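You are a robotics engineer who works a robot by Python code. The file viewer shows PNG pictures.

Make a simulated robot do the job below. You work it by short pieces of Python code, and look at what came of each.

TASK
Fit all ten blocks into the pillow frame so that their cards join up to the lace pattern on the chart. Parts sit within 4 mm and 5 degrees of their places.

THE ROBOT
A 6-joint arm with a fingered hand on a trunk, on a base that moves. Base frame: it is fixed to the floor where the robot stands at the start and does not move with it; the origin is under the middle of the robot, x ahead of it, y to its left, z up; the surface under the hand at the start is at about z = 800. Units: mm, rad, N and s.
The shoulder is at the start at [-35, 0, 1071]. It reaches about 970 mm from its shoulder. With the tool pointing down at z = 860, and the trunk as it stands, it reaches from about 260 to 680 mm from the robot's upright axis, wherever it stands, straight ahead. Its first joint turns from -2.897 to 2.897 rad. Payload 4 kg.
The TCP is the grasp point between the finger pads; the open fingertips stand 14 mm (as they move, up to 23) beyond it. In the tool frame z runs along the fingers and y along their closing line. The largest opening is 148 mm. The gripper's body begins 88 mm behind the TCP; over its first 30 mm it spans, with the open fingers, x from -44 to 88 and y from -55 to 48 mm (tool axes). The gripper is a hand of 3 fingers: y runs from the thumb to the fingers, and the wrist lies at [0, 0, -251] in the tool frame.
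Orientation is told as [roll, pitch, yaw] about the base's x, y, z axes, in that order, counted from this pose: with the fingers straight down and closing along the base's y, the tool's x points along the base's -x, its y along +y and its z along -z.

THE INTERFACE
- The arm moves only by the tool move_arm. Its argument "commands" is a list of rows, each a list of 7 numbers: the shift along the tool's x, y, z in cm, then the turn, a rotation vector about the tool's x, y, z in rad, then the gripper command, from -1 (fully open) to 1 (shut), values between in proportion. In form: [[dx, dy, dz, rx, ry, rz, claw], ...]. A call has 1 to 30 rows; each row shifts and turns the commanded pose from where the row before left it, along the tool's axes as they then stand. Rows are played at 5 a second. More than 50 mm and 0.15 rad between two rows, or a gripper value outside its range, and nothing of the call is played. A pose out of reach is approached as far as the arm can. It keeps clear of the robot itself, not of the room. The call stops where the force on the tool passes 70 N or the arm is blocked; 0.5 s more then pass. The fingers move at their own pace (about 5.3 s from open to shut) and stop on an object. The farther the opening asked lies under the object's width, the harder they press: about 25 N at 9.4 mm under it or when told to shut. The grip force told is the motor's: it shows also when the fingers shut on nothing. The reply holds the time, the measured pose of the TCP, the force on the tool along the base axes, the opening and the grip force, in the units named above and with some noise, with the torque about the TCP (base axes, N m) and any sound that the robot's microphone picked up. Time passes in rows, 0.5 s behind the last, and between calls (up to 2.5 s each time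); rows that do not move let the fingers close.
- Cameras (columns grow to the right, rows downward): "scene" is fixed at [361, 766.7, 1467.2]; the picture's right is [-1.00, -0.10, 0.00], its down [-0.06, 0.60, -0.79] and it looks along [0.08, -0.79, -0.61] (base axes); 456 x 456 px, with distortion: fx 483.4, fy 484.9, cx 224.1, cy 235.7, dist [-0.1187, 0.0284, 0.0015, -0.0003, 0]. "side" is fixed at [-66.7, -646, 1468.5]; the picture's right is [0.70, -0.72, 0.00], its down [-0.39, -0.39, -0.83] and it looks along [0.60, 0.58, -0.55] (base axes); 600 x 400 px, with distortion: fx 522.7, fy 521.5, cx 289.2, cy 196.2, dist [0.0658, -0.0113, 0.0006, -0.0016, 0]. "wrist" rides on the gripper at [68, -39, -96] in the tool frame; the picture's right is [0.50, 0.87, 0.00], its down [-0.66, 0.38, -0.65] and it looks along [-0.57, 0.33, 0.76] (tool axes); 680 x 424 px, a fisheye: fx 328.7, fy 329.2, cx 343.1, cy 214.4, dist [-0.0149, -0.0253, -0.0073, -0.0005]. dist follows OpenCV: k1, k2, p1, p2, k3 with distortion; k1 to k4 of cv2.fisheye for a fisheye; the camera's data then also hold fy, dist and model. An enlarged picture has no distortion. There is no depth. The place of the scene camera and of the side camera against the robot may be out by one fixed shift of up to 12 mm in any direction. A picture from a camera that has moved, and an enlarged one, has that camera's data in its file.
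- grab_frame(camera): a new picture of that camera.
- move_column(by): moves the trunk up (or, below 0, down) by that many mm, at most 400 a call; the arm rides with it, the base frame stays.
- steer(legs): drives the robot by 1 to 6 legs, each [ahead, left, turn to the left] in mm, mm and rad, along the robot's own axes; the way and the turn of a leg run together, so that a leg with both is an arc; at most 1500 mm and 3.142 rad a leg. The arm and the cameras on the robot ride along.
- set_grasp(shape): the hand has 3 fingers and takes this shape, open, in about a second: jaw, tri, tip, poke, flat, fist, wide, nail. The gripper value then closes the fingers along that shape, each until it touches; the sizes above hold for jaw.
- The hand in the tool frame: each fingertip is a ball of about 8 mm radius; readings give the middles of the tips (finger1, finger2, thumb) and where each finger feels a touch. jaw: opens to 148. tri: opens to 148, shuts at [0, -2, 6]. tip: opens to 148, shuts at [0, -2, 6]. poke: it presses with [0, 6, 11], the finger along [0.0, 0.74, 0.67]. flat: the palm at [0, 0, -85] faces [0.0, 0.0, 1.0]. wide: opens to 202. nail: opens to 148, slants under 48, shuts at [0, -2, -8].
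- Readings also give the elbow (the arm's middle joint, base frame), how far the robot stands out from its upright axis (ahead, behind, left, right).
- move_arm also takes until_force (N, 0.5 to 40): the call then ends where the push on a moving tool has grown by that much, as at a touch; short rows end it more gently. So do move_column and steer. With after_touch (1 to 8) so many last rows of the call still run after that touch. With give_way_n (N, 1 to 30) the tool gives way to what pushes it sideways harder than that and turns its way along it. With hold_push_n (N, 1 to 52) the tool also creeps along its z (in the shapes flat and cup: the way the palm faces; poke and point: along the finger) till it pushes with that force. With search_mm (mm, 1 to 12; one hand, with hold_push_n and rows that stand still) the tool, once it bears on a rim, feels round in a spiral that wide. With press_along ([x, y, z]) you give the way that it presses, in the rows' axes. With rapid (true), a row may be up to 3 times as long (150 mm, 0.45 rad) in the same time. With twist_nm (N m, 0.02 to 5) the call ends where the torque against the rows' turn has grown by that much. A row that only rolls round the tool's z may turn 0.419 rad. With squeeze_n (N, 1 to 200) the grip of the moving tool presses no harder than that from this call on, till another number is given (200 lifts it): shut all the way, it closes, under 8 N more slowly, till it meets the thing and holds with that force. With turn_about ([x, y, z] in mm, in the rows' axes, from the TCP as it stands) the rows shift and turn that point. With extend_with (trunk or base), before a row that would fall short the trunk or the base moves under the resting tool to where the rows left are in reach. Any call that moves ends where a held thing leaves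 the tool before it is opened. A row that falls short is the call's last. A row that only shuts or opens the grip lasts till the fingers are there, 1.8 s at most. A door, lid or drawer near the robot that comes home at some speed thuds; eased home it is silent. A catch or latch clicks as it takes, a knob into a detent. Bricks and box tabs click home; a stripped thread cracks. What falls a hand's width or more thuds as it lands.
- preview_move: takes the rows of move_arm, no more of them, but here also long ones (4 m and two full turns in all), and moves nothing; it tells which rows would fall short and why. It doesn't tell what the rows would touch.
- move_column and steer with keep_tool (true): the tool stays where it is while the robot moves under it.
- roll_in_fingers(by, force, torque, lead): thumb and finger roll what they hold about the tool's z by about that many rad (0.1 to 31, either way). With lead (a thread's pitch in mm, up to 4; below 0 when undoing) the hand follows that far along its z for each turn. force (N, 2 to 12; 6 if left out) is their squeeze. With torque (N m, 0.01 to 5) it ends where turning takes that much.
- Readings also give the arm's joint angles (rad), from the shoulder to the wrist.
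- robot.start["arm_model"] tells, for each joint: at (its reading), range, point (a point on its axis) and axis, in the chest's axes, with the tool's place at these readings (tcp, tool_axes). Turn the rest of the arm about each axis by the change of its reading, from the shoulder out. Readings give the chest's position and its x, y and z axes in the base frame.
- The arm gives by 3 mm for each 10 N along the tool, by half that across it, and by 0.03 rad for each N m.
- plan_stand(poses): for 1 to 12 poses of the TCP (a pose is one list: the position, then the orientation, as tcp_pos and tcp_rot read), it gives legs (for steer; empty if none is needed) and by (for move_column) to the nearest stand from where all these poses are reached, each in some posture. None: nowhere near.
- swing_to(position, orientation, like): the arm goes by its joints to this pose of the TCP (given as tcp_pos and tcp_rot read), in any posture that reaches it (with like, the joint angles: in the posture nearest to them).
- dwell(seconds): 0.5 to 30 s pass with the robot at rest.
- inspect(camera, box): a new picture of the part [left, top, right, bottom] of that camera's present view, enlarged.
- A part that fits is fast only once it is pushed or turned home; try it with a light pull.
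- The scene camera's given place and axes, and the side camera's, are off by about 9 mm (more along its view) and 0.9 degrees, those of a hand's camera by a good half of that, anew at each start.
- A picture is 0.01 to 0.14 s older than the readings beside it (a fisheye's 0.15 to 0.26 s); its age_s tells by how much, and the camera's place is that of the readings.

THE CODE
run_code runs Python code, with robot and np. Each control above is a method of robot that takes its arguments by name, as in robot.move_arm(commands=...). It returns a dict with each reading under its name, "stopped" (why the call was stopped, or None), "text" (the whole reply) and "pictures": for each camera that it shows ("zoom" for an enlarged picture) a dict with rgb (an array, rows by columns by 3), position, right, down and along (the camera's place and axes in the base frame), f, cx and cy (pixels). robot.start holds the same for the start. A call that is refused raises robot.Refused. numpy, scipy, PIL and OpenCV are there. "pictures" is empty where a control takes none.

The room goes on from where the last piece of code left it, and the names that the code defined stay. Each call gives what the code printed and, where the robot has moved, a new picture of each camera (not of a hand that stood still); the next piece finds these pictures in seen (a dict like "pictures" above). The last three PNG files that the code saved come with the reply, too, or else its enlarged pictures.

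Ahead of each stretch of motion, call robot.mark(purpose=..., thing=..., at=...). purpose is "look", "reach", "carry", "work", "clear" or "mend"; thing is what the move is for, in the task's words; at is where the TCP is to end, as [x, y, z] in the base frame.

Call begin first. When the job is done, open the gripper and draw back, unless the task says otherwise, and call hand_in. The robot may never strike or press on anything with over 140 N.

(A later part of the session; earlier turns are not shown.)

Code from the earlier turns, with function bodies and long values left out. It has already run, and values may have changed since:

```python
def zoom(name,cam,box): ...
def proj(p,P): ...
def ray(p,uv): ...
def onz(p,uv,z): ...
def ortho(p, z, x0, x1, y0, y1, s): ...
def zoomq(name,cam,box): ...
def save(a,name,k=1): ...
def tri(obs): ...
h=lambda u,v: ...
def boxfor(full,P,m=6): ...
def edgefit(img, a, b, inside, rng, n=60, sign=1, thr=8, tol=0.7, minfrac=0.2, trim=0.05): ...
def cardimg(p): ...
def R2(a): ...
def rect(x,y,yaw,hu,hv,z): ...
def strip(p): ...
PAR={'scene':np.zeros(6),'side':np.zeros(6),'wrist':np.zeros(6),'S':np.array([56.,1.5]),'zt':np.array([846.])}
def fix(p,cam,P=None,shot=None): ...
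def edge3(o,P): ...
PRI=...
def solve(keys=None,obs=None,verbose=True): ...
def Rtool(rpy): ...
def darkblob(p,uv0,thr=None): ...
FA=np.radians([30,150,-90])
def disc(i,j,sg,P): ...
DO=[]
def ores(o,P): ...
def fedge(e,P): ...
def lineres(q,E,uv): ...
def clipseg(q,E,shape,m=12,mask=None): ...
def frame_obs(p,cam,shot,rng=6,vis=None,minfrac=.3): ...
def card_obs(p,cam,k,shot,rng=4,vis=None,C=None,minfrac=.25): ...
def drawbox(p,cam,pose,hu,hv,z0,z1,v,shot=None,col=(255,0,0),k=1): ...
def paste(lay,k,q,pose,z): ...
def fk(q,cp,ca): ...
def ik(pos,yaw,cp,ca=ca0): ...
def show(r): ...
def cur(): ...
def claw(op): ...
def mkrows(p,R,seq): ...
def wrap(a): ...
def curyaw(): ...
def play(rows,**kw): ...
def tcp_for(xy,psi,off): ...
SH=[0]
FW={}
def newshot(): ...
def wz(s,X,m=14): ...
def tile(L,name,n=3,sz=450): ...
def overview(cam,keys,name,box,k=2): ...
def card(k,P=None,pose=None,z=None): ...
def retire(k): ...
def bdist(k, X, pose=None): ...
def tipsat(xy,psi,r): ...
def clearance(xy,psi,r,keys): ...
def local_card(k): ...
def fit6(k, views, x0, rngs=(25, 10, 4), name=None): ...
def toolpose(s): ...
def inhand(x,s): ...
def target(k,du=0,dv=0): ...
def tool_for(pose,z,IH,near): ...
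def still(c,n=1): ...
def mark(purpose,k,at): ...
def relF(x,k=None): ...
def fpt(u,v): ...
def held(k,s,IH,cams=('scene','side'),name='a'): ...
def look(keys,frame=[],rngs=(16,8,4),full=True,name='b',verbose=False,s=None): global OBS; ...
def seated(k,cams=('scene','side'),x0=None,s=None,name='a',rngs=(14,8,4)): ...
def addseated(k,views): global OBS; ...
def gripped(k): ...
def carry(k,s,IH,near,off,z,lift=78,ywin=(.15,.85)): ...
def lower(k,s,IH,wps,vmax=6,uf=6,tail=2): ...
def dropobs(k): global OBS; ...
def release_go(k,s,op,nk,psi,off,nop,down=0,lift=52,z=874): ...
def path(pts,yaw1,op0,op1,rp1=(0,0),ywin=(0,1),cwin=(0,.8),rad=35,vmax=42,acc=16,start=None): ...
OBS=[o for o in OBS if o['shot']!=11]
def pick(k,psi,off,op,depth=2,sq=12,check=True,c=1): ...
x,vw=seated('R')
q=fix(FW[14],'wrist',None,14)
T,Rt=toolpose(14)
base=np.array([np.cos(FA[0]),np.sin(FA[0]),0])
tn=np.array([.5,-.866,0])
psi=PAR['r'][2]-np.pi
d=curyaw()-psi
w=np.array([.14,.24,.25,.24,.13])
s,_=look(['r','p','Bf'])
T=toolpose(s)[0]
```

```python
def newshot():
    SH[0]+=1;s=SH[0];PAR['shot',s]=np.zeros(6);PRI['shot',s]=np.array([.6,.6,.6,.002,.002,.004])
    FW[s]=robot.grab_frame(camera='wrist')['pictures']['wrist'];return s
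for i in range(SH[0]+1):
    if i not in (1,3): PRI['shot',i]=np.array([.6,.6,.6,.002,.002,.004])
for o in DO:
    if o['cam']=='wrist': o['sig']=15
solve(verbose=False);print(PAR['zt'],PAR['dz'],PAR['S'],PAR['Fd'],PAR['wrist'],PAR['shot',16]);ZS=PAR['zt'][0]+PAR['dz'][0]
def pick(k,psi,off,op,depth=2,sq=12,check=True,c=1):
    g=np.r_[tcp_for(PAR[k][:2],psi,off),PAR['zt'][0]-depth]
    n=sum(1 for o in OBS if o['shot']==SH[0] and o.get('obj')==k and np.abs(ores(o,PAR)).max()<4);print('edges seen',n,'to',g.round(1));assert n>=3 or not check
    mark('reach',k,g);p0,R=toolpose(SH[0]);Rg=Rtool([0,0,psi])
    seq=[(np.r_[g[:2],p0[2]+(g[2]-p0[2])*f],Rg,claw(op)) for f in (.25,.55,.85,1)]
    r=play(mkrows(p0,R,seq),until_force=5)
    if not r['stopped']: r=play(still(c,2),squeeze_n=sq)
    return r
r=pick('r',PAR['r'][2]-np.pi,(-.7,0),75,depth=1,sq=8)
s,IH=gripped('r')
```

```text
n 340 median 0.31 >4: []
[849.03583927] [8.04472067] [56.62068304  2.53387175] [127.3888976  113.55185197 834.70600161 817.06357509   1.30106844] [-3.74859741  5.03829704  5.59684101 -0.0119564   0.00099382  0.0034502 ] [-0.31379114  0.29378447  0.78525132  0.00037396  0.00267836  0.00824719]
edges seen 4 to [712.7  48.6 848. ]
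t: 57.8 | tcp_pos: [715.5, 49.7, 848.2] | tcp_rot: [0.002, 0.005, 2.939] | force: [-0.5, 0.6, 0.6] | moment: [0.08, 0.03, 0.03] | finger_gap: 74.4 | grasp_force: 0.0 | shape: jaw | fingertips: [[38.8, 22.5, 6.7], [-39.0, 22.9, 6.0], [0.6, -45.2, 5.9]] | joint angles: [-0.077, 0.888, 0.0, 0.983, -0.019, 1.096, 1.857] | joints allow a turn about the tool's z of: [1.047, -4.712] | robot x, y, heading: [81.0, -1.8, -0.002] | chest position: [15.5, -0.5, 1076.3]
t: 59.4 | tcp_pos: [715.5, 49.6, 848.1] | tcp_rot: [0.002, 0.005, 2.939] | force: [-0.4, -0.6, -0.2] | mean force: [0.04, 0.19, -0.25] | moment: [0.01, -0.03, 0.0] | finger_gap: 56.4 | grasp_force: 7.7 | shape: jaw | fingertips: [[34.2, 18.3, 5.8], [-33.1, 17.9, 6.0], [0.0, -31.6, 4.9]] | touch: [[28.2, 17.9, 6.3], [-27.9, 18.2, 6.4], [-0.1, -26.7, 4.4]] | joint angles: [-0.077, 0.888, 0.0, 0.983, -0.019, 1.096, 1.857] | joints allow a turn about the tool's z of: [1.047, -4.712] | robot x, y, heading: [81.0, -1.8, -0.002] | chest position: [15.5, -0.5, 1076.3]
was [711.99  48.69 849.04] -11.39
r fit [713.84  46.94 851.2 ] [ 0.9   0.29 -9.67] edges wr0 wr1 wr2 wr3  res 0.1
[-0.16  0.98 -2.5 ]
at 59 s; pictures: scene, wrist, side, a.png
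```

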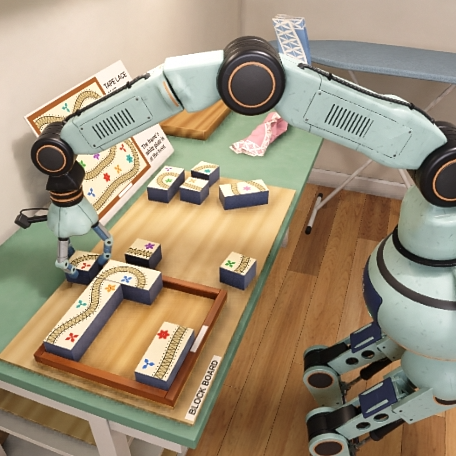

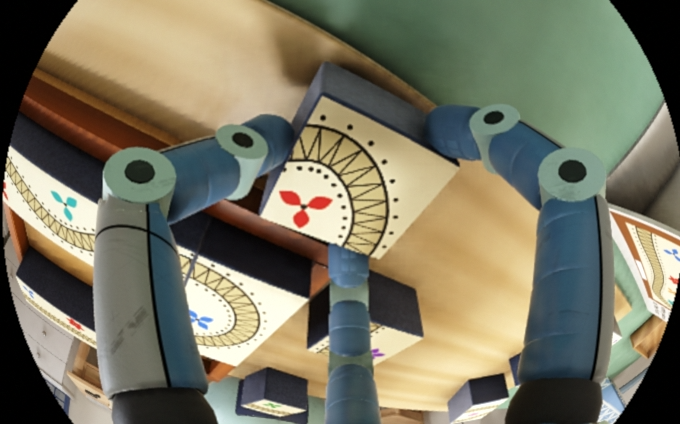

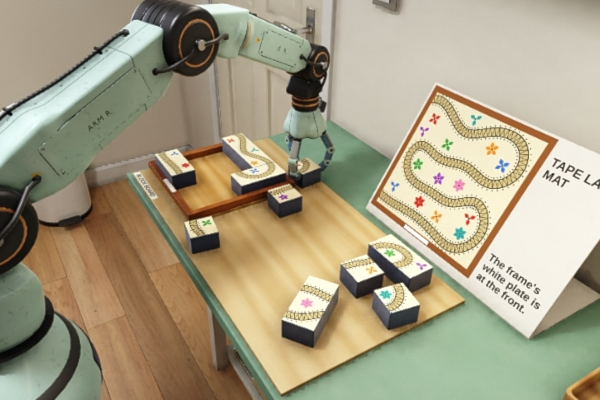

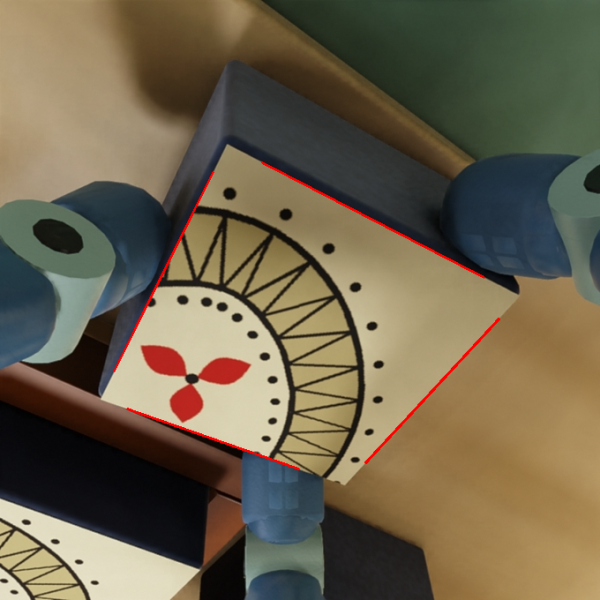

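```python
r=carry('r',s,IH,-3.4,(-6,2),886,lift=72)
s,_=look(['Rf','g','p'],frame=[fpt(-115,-100)])
x,IH=held('r',s,IH);print(IH)
```

```text
[520.5 117.5 883.5] -3.43 [0.021 0.007]
10
t: 62.0 | tcp_pos: [521.8, 120.1, 883.3] | tcp_rot: [0.013, 0.013, 2.848] | force: [0.3, -0.5, -0.1] | mean force: [-0.22, -0.21, -0.48] | moment: [0.01, -0.04, -0.02] | finger_gap: 55.0 | grasp_force: 8.0 | shape: jaw | fingertips: [[32.9, 19.4, 5.8], [-33.7, 18.9, 6.4], [0.1, -31.4, 5.1]] | touch: [[27.7, 18.5, 5.8], [-28.2, 19.3, 6.0], [0.1, -26.2, 4.9]] | joint angles: [-0.265, 0.4, 0.0, 1.848, -0.094, 0.728, 2.197] | joints allow a turn about the tool's z of: [0.698, -5.236] | robot x, y, heading: [81.0, -1.8, -0.002] | chest position: [15.5, -0.5, 1076.3]
n 13 median 0.32 >4: [('wrist', 'Rf', 1, 18, 6.1)]
n 13 median 0.37 >4: [('wrist', 'Rf', 1, 18, 6.2)]
n 13 median 0.39 >4: [('wrist', 'Rf', 1, 18, 6.2)]
n 353 median 0.32 >4: [('wrist', 'Rf', 1, 18, 6.2)]
shot 18 [ 0.0046  0.2864  0.3108 -0.0008 -0.0024 -0.0026]
r fit [520.47 118.4  885.24] [  0.08  -0.27 -15.54] edges wr0 wr1 wr2 wr3  res 0.1
 wrist only [-6.09  3.81 -0.39]
r fit [520.5  118.37 885.23] [  0.06  -0.25 -15.51] edges wr0 wr1 wr2 wr3 sc1 sc2 sc3 si1 si2 si3  res 0.8
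 all [-6.06  3.79 -0.36]
 bottom [-5.89  3.83 -0.36] 847.2
(array([-0.08696327,  1.84834198, -2.25996443]), array([[ 0.99969528, -0.02334685,  0.00801714],
       [-0.02348661, -0.99956557,  0.01780584],
       [ 0.00759794, -0.0179887 , -0.99980932]]))
at 62 s; pictures: scene, wrist, side, b.png, a.png
```

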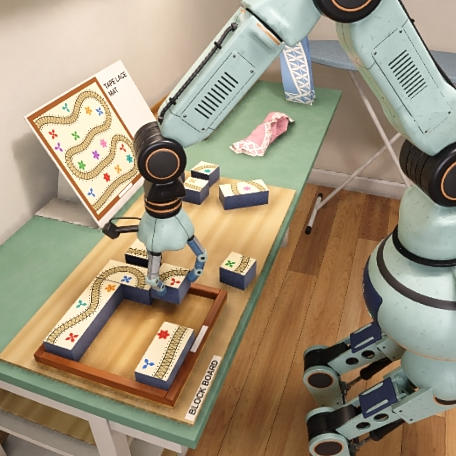

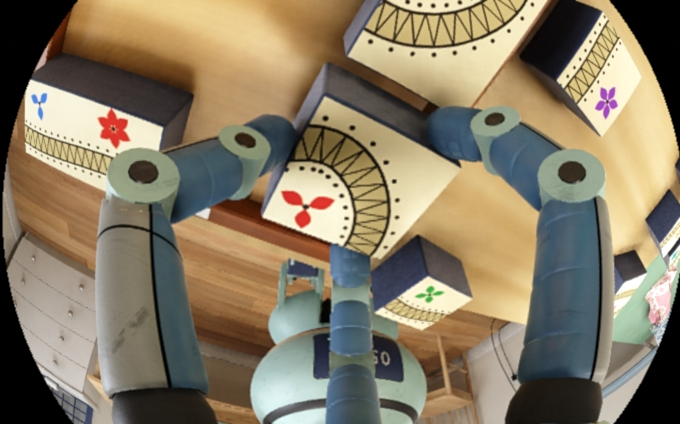

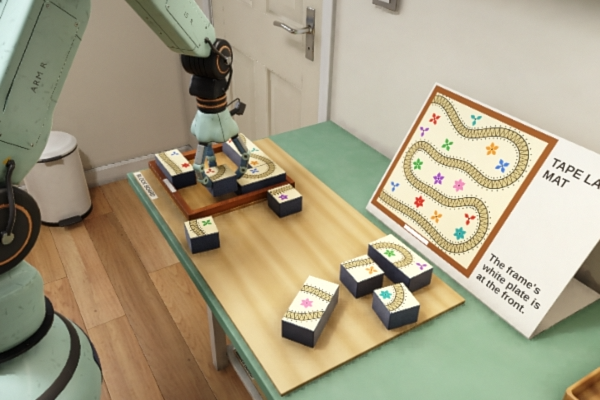

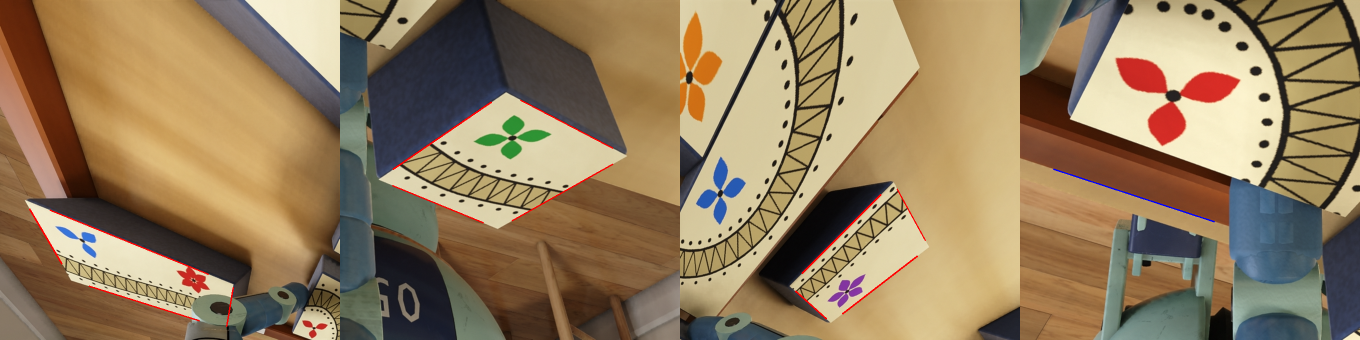

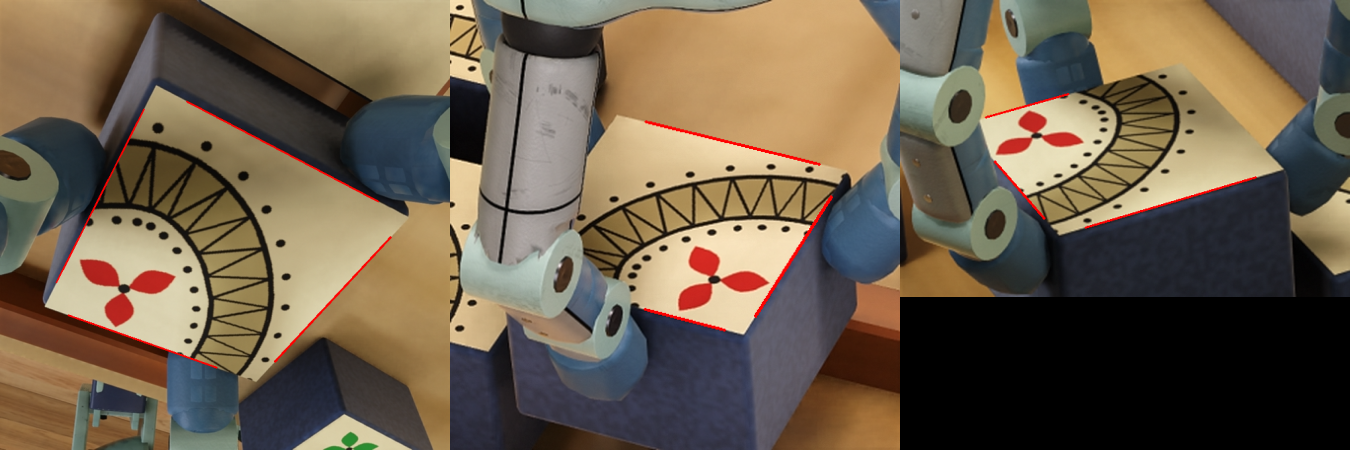

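```python
r=lower('r',s,IH,[(0,.3,877),(.3,0,872)],vmax=4,uf=3)
s,_=look(['Rf','g','p'],full=False)
x,IH=held('r',s,IH);print(IH[0])
```

```text
t: 63.8 | tcp_pos: [527.0, 115.4, 871.4] | tcp_rot: [0.015, 0.002, 2.847] | force: [0.1, 0.3, 1.3] | moment: [-0.03, -0.01, 0.01] | finger_gap: 55.3 | grasp_force: 8.2 | shape: jaw | fingertips: [[33.2, 20.3, 4.9], [-32.7, 19.8, 5.4], [0.4, -32.4, 6.1]] | touch: [[28.7, 18.9, 5.3], [-27.5, 19.5, 5.7], [1.4, -25.1, 6.1]] | joint angles: [-0.251, 0.433, 0.0, 1.833, -0.091, 0.719, 2.182] | joints allow a turn about the tool's z of: [0.698, -5.061] | robot x, y, heading: [81.0, -1.8, -0.002] | chest position: [15.5, -0.5, 1076.3] | stopped in row 6: the force on the tool changed by as much as was asked; the commanded pose now lies on the row's line, as far along as the tool got
n 12 median 0.44 >4: [('wrist', 'Rf', 1, 19, 17.8)]
n 11 median 0.52 >4: []
n 11 median 0.48 >4: []
shot 19 [-0.9327  2.6303 -0.6245 -0.0007 -0.0007 -0.0024]
r fit [525.27 112.77 873.48] [  0.06  -0.18 -15.49] edges wr0 wr1 wr2 wr3  res 0.1
 wrist only [ 0.01 -0.37 -0.34]
r fit [525.23 112.8  873.41] [ -0.12  -0.18 -15.47] edges wr0 wr1 wr2 wr3 sc0 sc1 sc2 sc3 si1 si2 si3  res 1.3
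 all [-0.03 -0.35 -0.32]
 bottom [ 0.09 -0.43 -0.32] 835.4
[-0.27959058  2.29969866 -2.57050238]
at 64 s; pictures: scene, wrist, side, b.png, a.png
```

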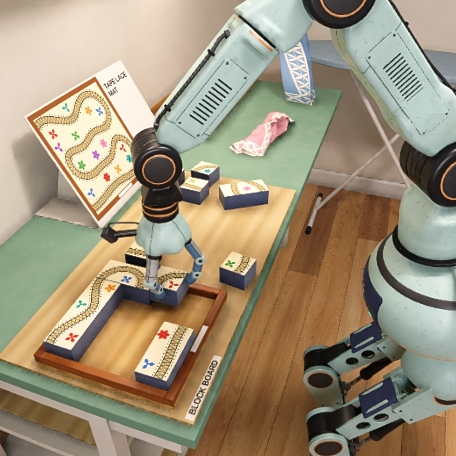

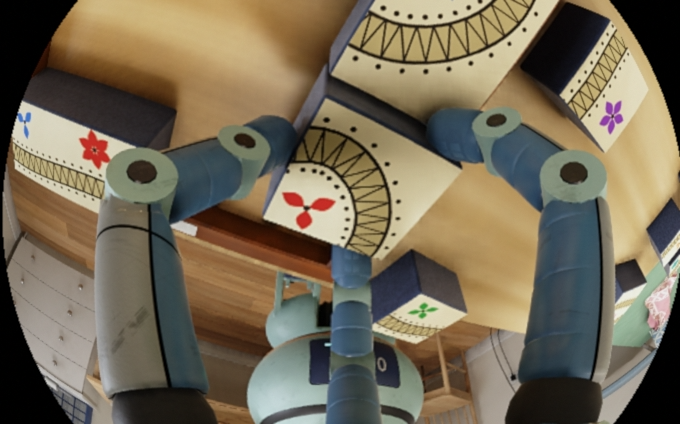

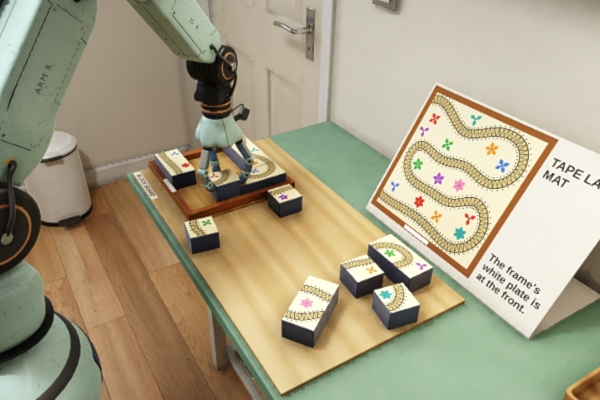

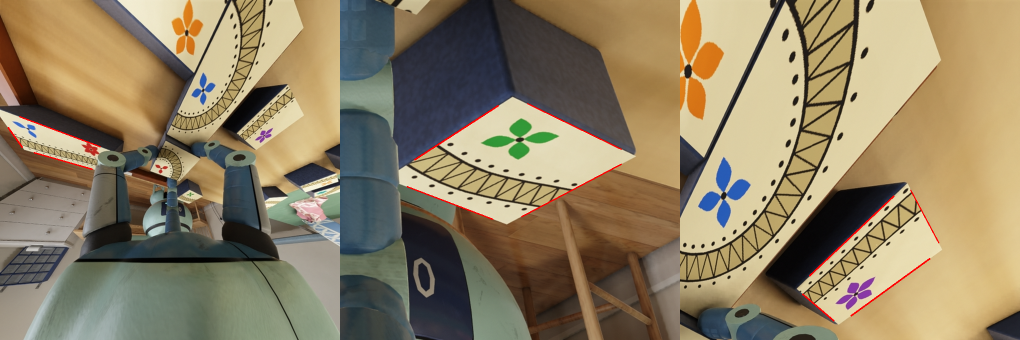

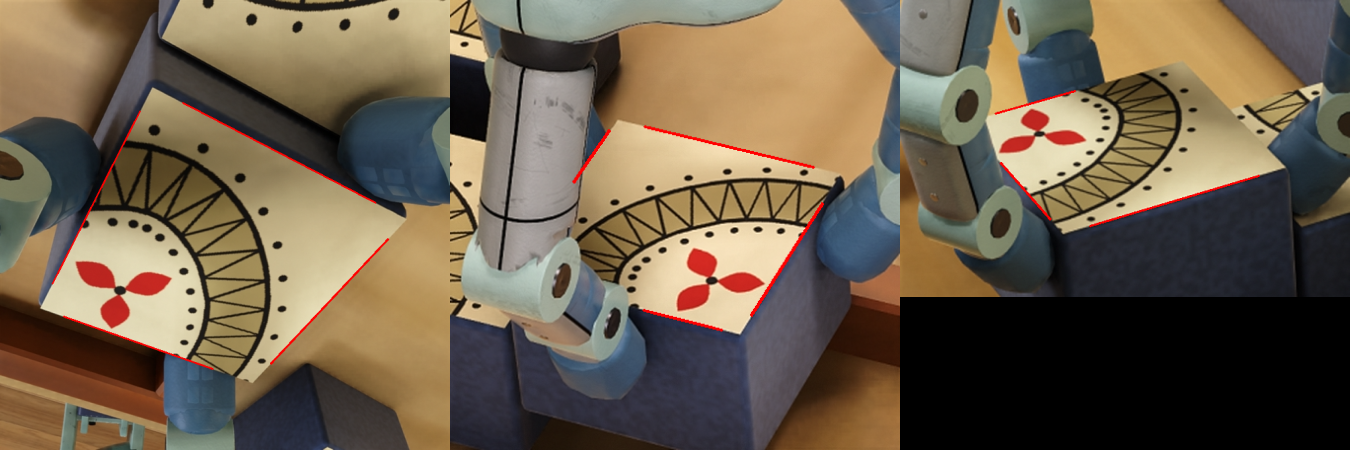

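```python
OBS=[o for o in OBS if o['shot']!=19]
mark('clear','r',toolpose(s)[0]+[0,0,25])
r=play(still(claw(75)))
s,_=look(['g','p'],full=False)
x,vw=seated('r',cams=('wrist','scene','side'),s=s,rngs=(25,10,4))
```

```text
t: 65.1 | tcp_pos: [527.0, 115.3, 871.6] | tcp_rot: [0.015, 0.002, 2.847] | force: [-1.0, -0.6, 0.1] | mean force: [-0.08, -0.13, 0.33] | moment: [0.03, 0.02, 0.0] | finger_gap: 77.3 | grasp_force: 0.0 | shape: jaw | fingertips: [[43.0, 25.2, 5.4], [-39.8, 22.5, 6.7], [0.3, -44.8, 5.7]] | joint angles: [-0.251, 0.431, 0.0, 1.833, -0.091, 0.719, 2.182] | joints allow a turn about the tool's z of: [0.698, -5.061] | robot x, y, heading: [81.0, -1.8, -0.002] | chest position: [15.4, -0.5, 1076.3]
n 8 median 0.4 >4: []
n 8 median 0.44 >4: []
n 8 median 0.4 >4: []
shot 20 [-0.6836  2.3928 -0.6958  0.001   0.0004 -0.0035]
r fit [525.37 114.   857.02] [ -0.     0.09 -15.32] edges wr0 wr1 wr2 wr3 sc0 sc1 sc2 sc3 si0 si1 si3  res 0.9
  in frame r [-0.21  0.84 -0.18] z 857.02
at 65 s; pictures: scene, wrist, side, b.png, a.png
```

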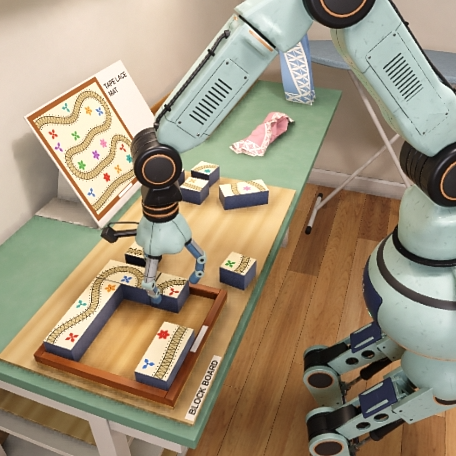

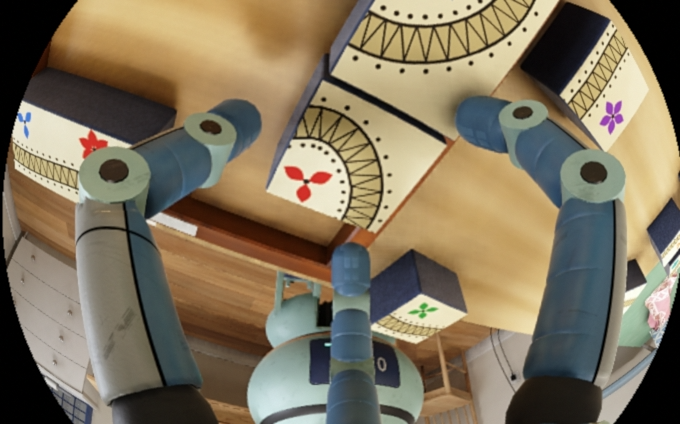

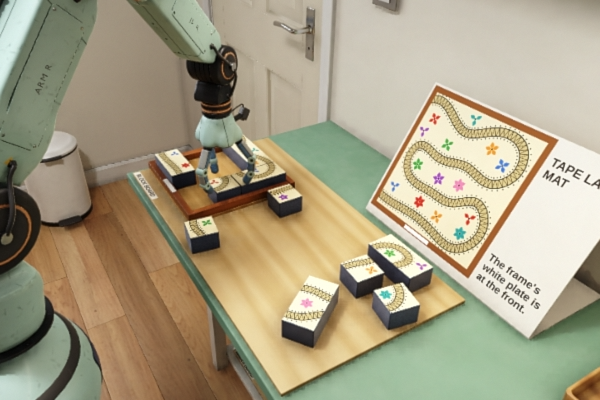

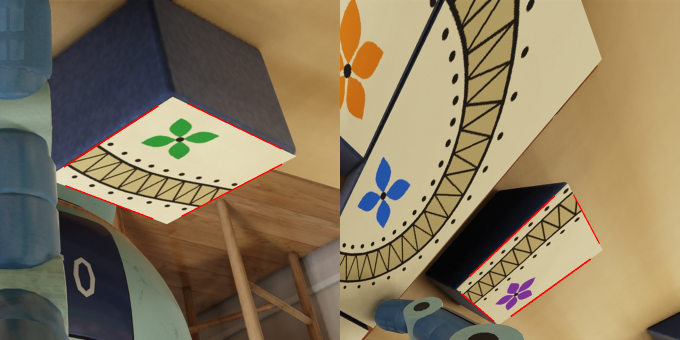

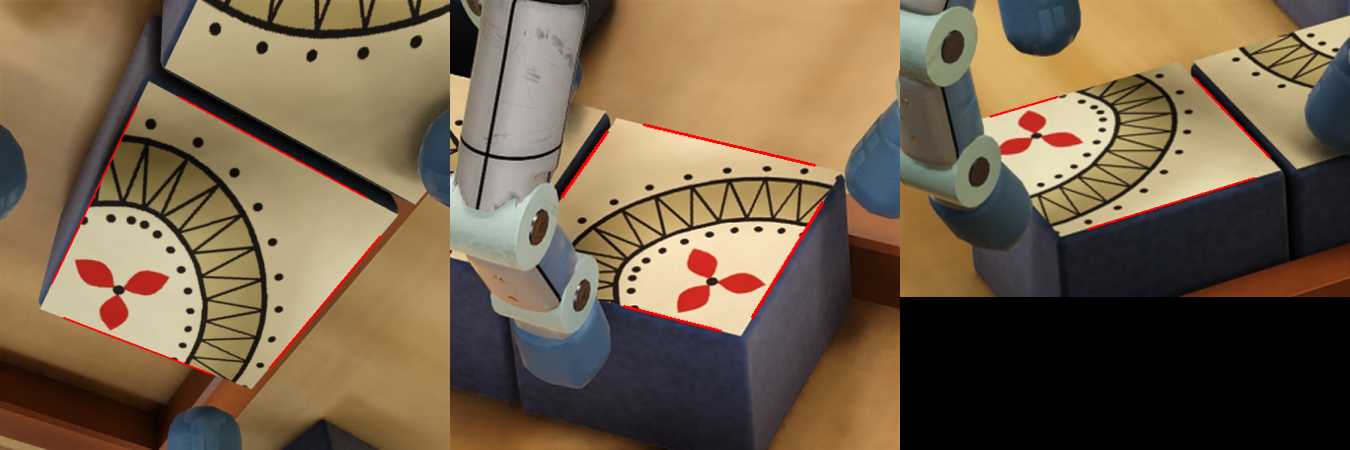

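```python
OBS=[o for o in OBS if o['shot']!=20]
def go(s,op,nk,psi,off,nop,lift=30,z=874):
    p0,R=toolpose(s);g=np.r_[tcp_for(PAR[nk][:2],psi,off),z];mark('reach',nk,[*g[:2],848])
    rows=path([p0+[0,0,lift],[g[0],g[1],p0[2]+lift],g],psi,op,nop,ywin=(.05,.92),cwin=(.15,.8),rad=25,start=(p0,R));print(len(rows),g.round(1),round(psi,3))
    return play(rows+still(claw(nop),min(2,30-len(rows))))
psi=PAR['o'][2];clearance(PAR['o'][:2],psi,47,'oGtP')
r=go(s,75,'o',psi,(0,0),79)
x,vw=seated('r');addseated('r',vw)
old=PAR['Bf'].copy();x,vw=seated('B');print(PAR['Bf']-old)
s,_=look('oGt')
```

```text
tip gaps to o [ 4.9  4.9 11.2]
  tip gaps to G [18.  24.5 91.5]
  tip gaps to t [91.5 10.6 55.9]
  tip gaps to P [92.8 76.7 12.1]
14 [ 524.8 -263.   874. ] -1.897
t: 68.4 | tcp_pos: [525.9, -264.4, 873.5] | tcp_rot: [-0.001, 0.004, -1.894] | force: [-0.1, 0.0, -0.2] | mean force: [-0.29, -0.16, -0.37] | moment: [-0.01, 0.01, 0.01] | finger_gap: 78.4 | grasp_force: 0.1 | shape: jaw | fingertips: [[40.9, 24.5, 6.5], [-41.0, 24.0, 5.7], [0.5, -47.6, 5.6]] | joint angles: [0.518, 0.55, 0.0, 1.625, 0.117, 0.824, -0.269] | joints allow a turn about the tool's z of: [3.142, -2.618] | robot x, y, heading: [81.0, -1.8, -0.002] | chest position: [15.4, -0.5, 1076.3]
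r fit [525.32 114.06 857.04] [  0.06  -0.02 -15.24] edges sc0 sc1 sc2 sc3 si0 si1 si2 si3  res 0.8
  in frame r [-0.28  0.89 -0.09] z 857.04
B fit [607.42  90.29 857.05] [  0.07  -0.03 -15.12] edges sc0 sc1 sc2 sc3 si0 si1 si2 si3  res 1.2
  in frame B [ 0.25 -0.6   0.02] z 857.05
[-0.00569079 -0.08407789 -0.00001083]
n 9 median 0.28 >4: []
n 11 median 0.37 >4: []
n 11 median 0.36 >4: []
n 372 median 0.34 >4: [('wrist', 'Rf', 1, 18, 6.2)]
shot 21 [-1.3734  0.6859 -0.4962  0.0009  0.0008 -0.0018]
at 68 s; pictures: scene, wrist, side, a.png, b.png
```

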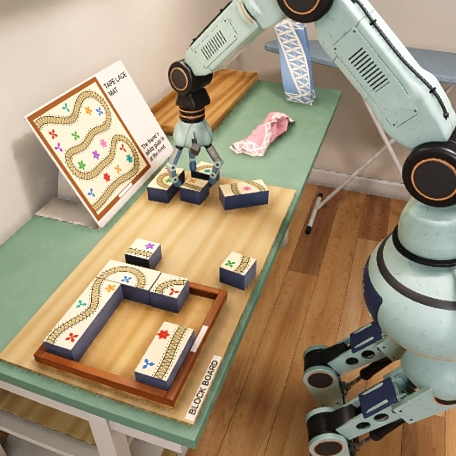

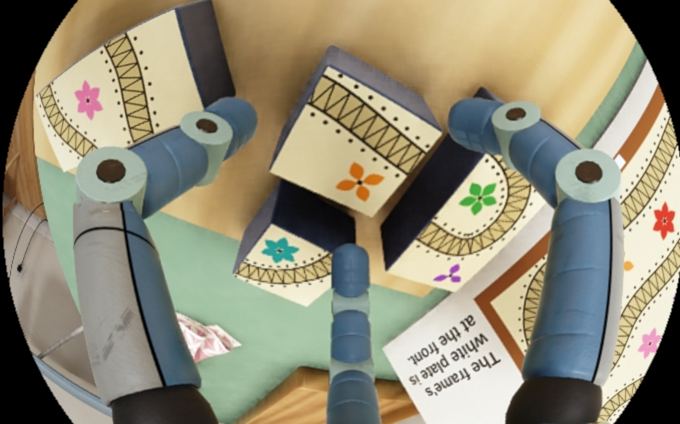

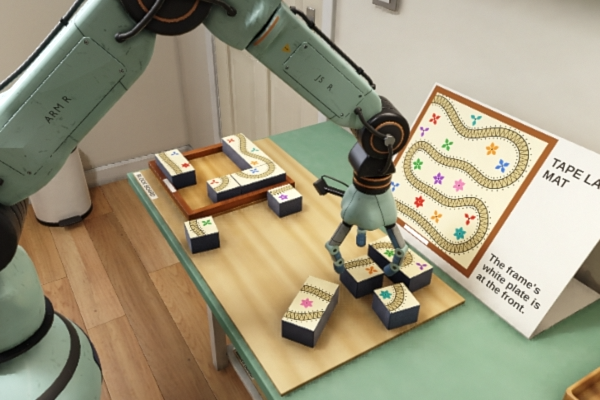

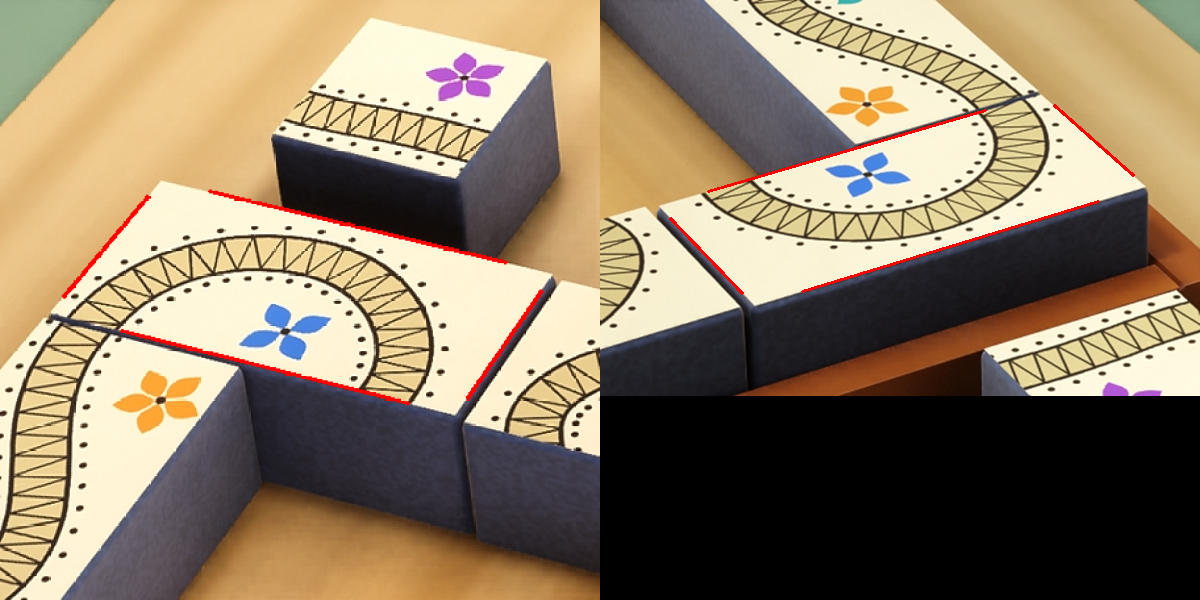

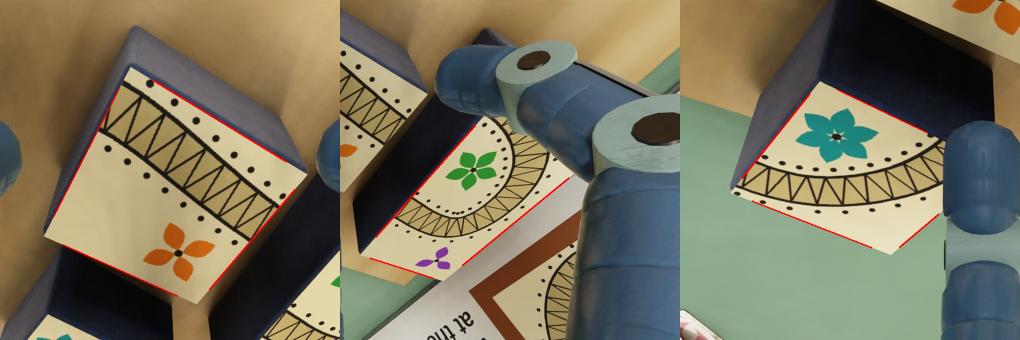

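```python
def newshot():
    SH[0]+=1;s=SH[0];PAR['shot',s]=np.r_[PAR['shot',s-1][:3],0,0,0];PRI['shot',s]=np.array([1.3,1.3,1,.002,.002,.004])
    FW[s]=robot.grab_frame(camera='wrist')['pictures']['wrist'];return s
PRI['shot',21]=np.array([1.3,1.3,1,.002,.002,.004])
OBS=[o for o in OBS if np.abs(ores(o,PAR)).max()<5]
def gripok(r,IH): 
    return (not r['stopped']) and len([t for t in r.get('touch',[]) if t is not None and len(t)==3])==3 and abs(IH[1][2,2])>.997 and -6<IH[0][2]<1.5
r=pick('o',PAR['o'][2],(0,0),79,depth=1.5,sq=8)
s,IH=gripped('o');assert gripok(r,IH)
r=carry('o',s,IH,-.26,(3,-7),886,lift=76)
s,_=look(['Rf','Lf','rf','Bf'])
x,IH=held('o',s,IH);print(IH)
```

```text
edges seen 4 to [ 525.1 -263.1  847.4]
t: 70.0 | tcp_pos: [525.6, -262.5, 847.5] | tcp_rot: [0.002, -0.004, -1.899] | force: [0.8, -0.3, -0.1] | moment: [0.01, 0.02, 0.01] | finger_gap: 78.4 | grasp_force: 0.0 | shape: jaw | fingertips: [[40.9, 24.5, 6.5], [-41.0, 24.0, 5.7], [0.5, -47.6, 5.6]] | joint angles: [0.508, 0.59, 0.0, 1.637, 0.115, 0.766, -0.255] | joints allow a turn about the tool's z of: [3.142, -2.618] | robot x, y, heading: [81.0, -1.8, -0.002] | chest position: [15.5, -0.5, 1076.3]
t: 71.9 | tcp_pos: [525.6, -262.5, 847.3] | tcp_rot: [0.002, -0.004, -1.899] | force: [0.1, -0.9, 0.0] | mean force: [0.02, -0.04, 0.04] | moment: [-0.02, 0.01, 0.01] | finger_gap: 56.7 | grasp_force: 7.9 | shape: jaw | fingertips: [[34.5, 18.9, 5.6], [-32.5, 18.1, 6.1], [0.0, -32.9, 5.1]] | touch: [[28.7, 18.5, 6.4], [-28.4, 18.0, 6.1], [-0.6, -27.3, 4.6]] | joint angles: [0.508, 0.59, 0.0, 1.639, 0.115, 0.766, -0.255] | joints allow a turn about the tool's z of: [3.142, -2.618] | robot x, y, heading: [81.0, -1.8, -0.002] | chest position: [15.5, -0.5, 1076.3]
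was [ 525.08 -263.13  848.93] -108.7
o fit [ 522.89 -260.63  848.27] [   0.09    0.06 -108.07] edges wr0 wr1 wr2 wr3  res 0.2
[ 0.42 -0.05 -1.96]
[486.9 175.  884. ] -0.278 [ 0.002 -0.002]
17
t: 76.2 | tcp_pos: [490.3, 176.0, 884.4] | tcp_rot: [-0.002, -0.003, -0.28] | force: [0.1, 1.7, 2.5] | mean force: [-0.05, 0.69, 1.56] | moment: [-0.04, -0.06, 0.01] | finger_gap: 56.5 | grasp_force: 7.8 | shape: jaw | fingertips: [[33.1, 19.4, 5.3], [-33.3, 19.3, 5.6], [-0.7, -29.6, 3.5]] | touch: [[29.6, 19.6, 4.8], [-27.1, 18.5, 6.1], [0.0, -22.4, 6.2]] | joint angles: [-0.391, 0.38, 0.0, 1.894, -0.106, 0.714, -0.824] | joints allow a turn about the tool's z of: [3.84, -2.094] | robot x, y, heading: [81.0, -1.8, -0.002] | chest position: [15.4, -0.4, 1076.3]
n 11 median 1.52 >4: [('wrist', 'Lf', 1, 23, 6.2), ('wrist', 'Bf', 1, 23, 36.1), ('wrist', 'Bf', 2, 23, 5.3)]
n 10 median 1.24 >4: [('wrist', 'Bf', 2, 23, 5.6), ('wrist', 'Bf', 3, 23, 14.6)]
n 10 median 1.15 >4: [('wrist', 'Bf', 2, 23, 5.8)]
n 381 median 0.33 >4: [('wrist', 'Bf', 2, 23, 4.7)]
shot 23 [ 0.8333  2.5947  0.196   0.0001 -0.0012 -0.0041]
o fit [491.51 183.94 889.44] [-12.79  -2.19 -14.92] edges wr0 wr1 wr2 wr3  res 0.1
 wrist only [5.46 2.96 0.22]
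o fit [491.68 183.48 889.49] [-12.51  -1.91 -14.81] edges wr0 wr1 wr2 wr3 sc0 sc1 sc2 sc3 si1 si2 si3  res 7.6
 all [5.75 2.56 0.33]
 bottom [ 7.03 -5.67  0.33] 852.4
(array([ 0.87916642,  6.37532045, -5.0857045 ]), array([[-0.99932105,  0.01560762,  0.03337429],
       [ 0.02241526,  0.97645991,  0.2145311 ],
       [-0.02924034,  0.21513353, -0.97614679]]))
at 76 s; pictures: scene, wrist, side, b.png, a.png
```

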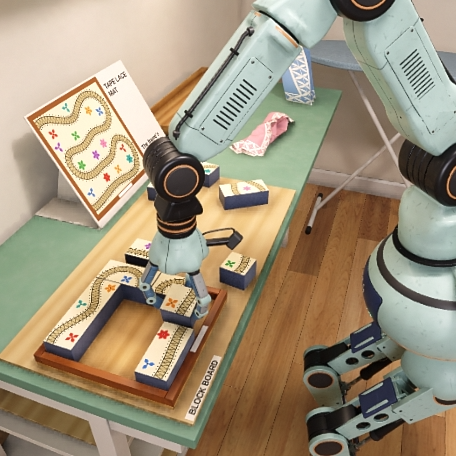

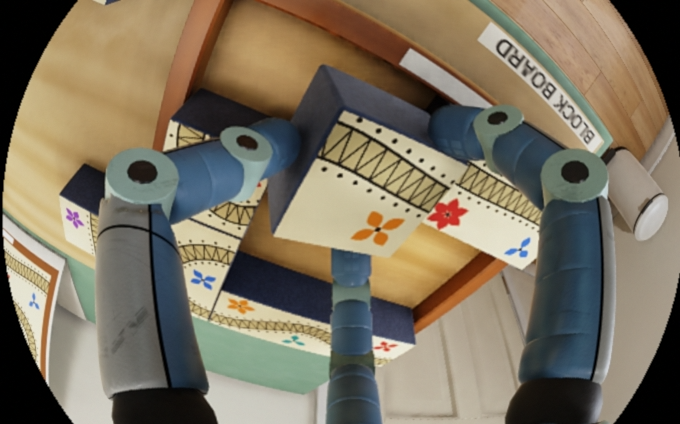

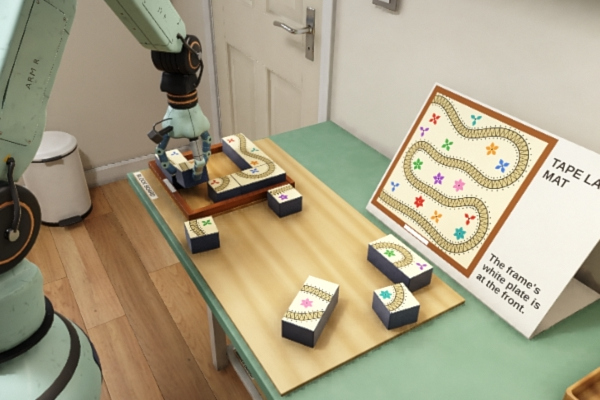

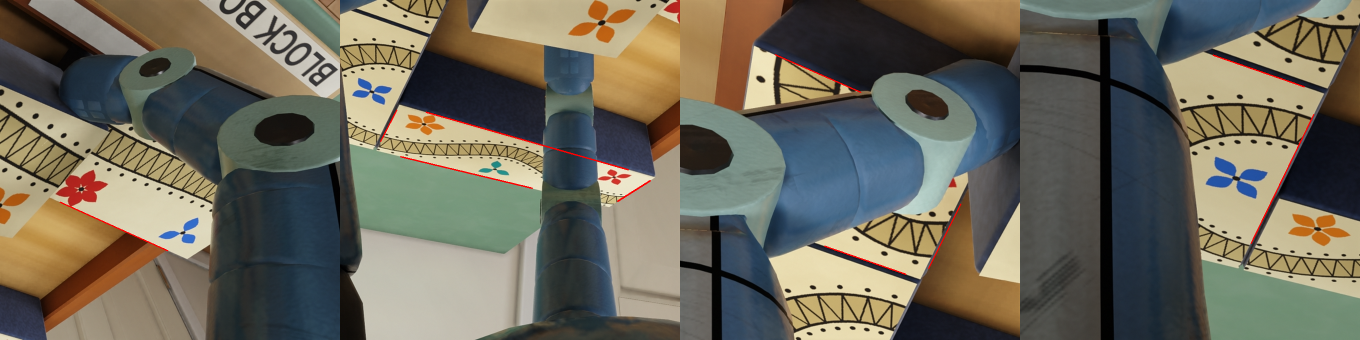

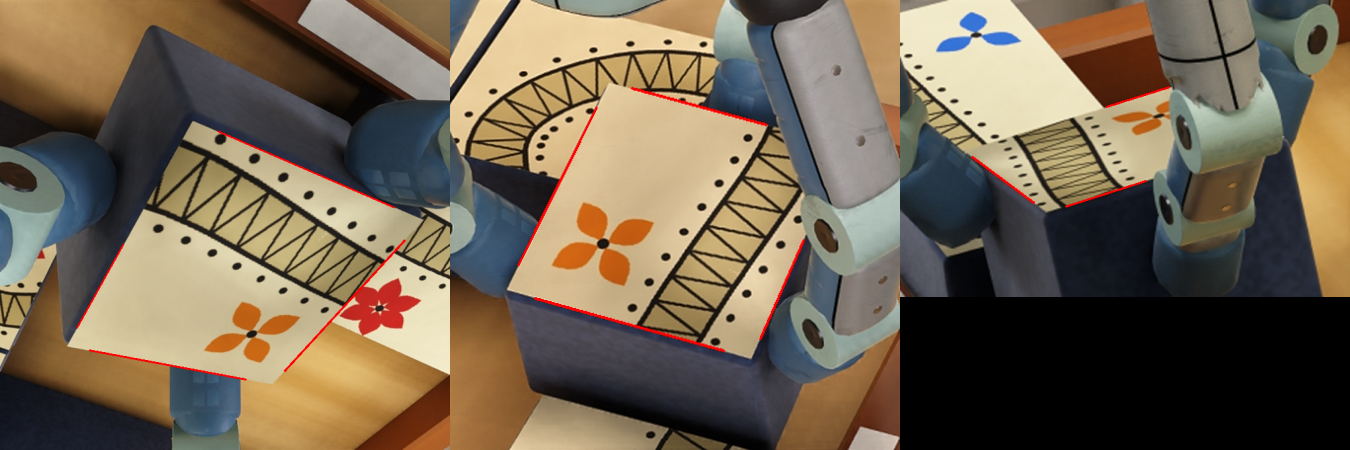

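```python
OBS=[o for o in OBS if o['shot']!=23];d23=PAR['shot',23].copy();solve(verbose=False);PAR['shot',23]=d23
p0,R_=toolpose(s);dF=np.r_[R2(PAR['F'][2])@[-6,0],0];mark('mend','o',p0+dF+[0,0,8])
r=play(mkrows(p0,R_,[(p0+[0,0,6],R_,1),(p0+dF+[0,0,8],R_,1)])+still(1,2))
s,_=look(['Rf','Lf','Bf','p'],full=False)
x,IH=held('o',s,IH);print(IH)
old=PAR['rf'].copy();x_,vw=seated('r',name='c');print(PAR['rf']-old)
```

```text
n 371 median 0.33 >4: []
t: 77.1 | tcp_pos: [485.6, 176.2, 892.9] | tcp_rot: [-0.002, -0.001, -0.28] | force: [1.2, -1.1, 0.1] | mean force: [-0.52, -0.15, 0.31] | moment: [-0.02, 0.01, 0.03] | finger_gap: 56.1 | grasp_force: 7.9 | shape: jaw | fingertips: [[33.1, 19.4, 5.3], [-33.3, 19.3, 5.6], [0.2, -30.2, 6.0]] | touch: [[29.6, 19.9, 5.5], [-26.0, 19.0, 6.7], [0.1, -24.3, 5.9]] | joint angles: [-0.398, 0.354, 0.0, 1.908, -0.105, 0.724, -0.82] | joints allow a turn about the tool's z of: [3.84, -2.094] | robot x, y, heading: [81.0, -1.8, -0.002] | chest position: [15.6, -0.5, 1076.3]
n 13 median 0.33 >4: [('wrist', 'Rf', 1, 24, 18.2), ('wrist', 'Bf', 1, 24, 37.2)]
n 12 median 0.26 >4: []
n 12 median 0.33 >4: []
shot 24 [ 1.6368  1.6058  1.0057  0.002   0.0004 -0.0008]
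o fit [485.97 182.88 897.56] [-11.13  -1.72 -15.27] edges wr0 wr1 wr2 wr3  res 0.3
 wrist only [ 0.38  0.43 -0.14]
o fit [485.96 182.93 897.54] [-11.08  -1.65 -15.23] edges wr0 wr1 wr2 wr3 sc0 sc1 sc2 sc3 si1 si2 si3  res 1.3
 all [ 0.37  0.48 -0.1 ]
 bottom [ 1.43 -6.83 -0.1 ] 860.3
(array([ 1.04945894,  6.27351352, -4.53859947]), array([[-0.99954819,  0.00761814,  0.02907559],
       [ 0.01304805,  0.98142222,  0.19141623],
       [-0.02707719,  0.19170913, -0.9810782 ]]))
r fit [525.62 112.83 856.99] [  0.04  -0.05 -14.97] edges sc0 sc1 si0 si1 si2 si3  res 0.4
  in frame r [ 0.33 -0.21  0.17] z 856.99
[ 0.31447349 -1.2250535   0.00485701]
at 77 s; pictures: scene, wrist, side, b.png, a.png, c.png
```

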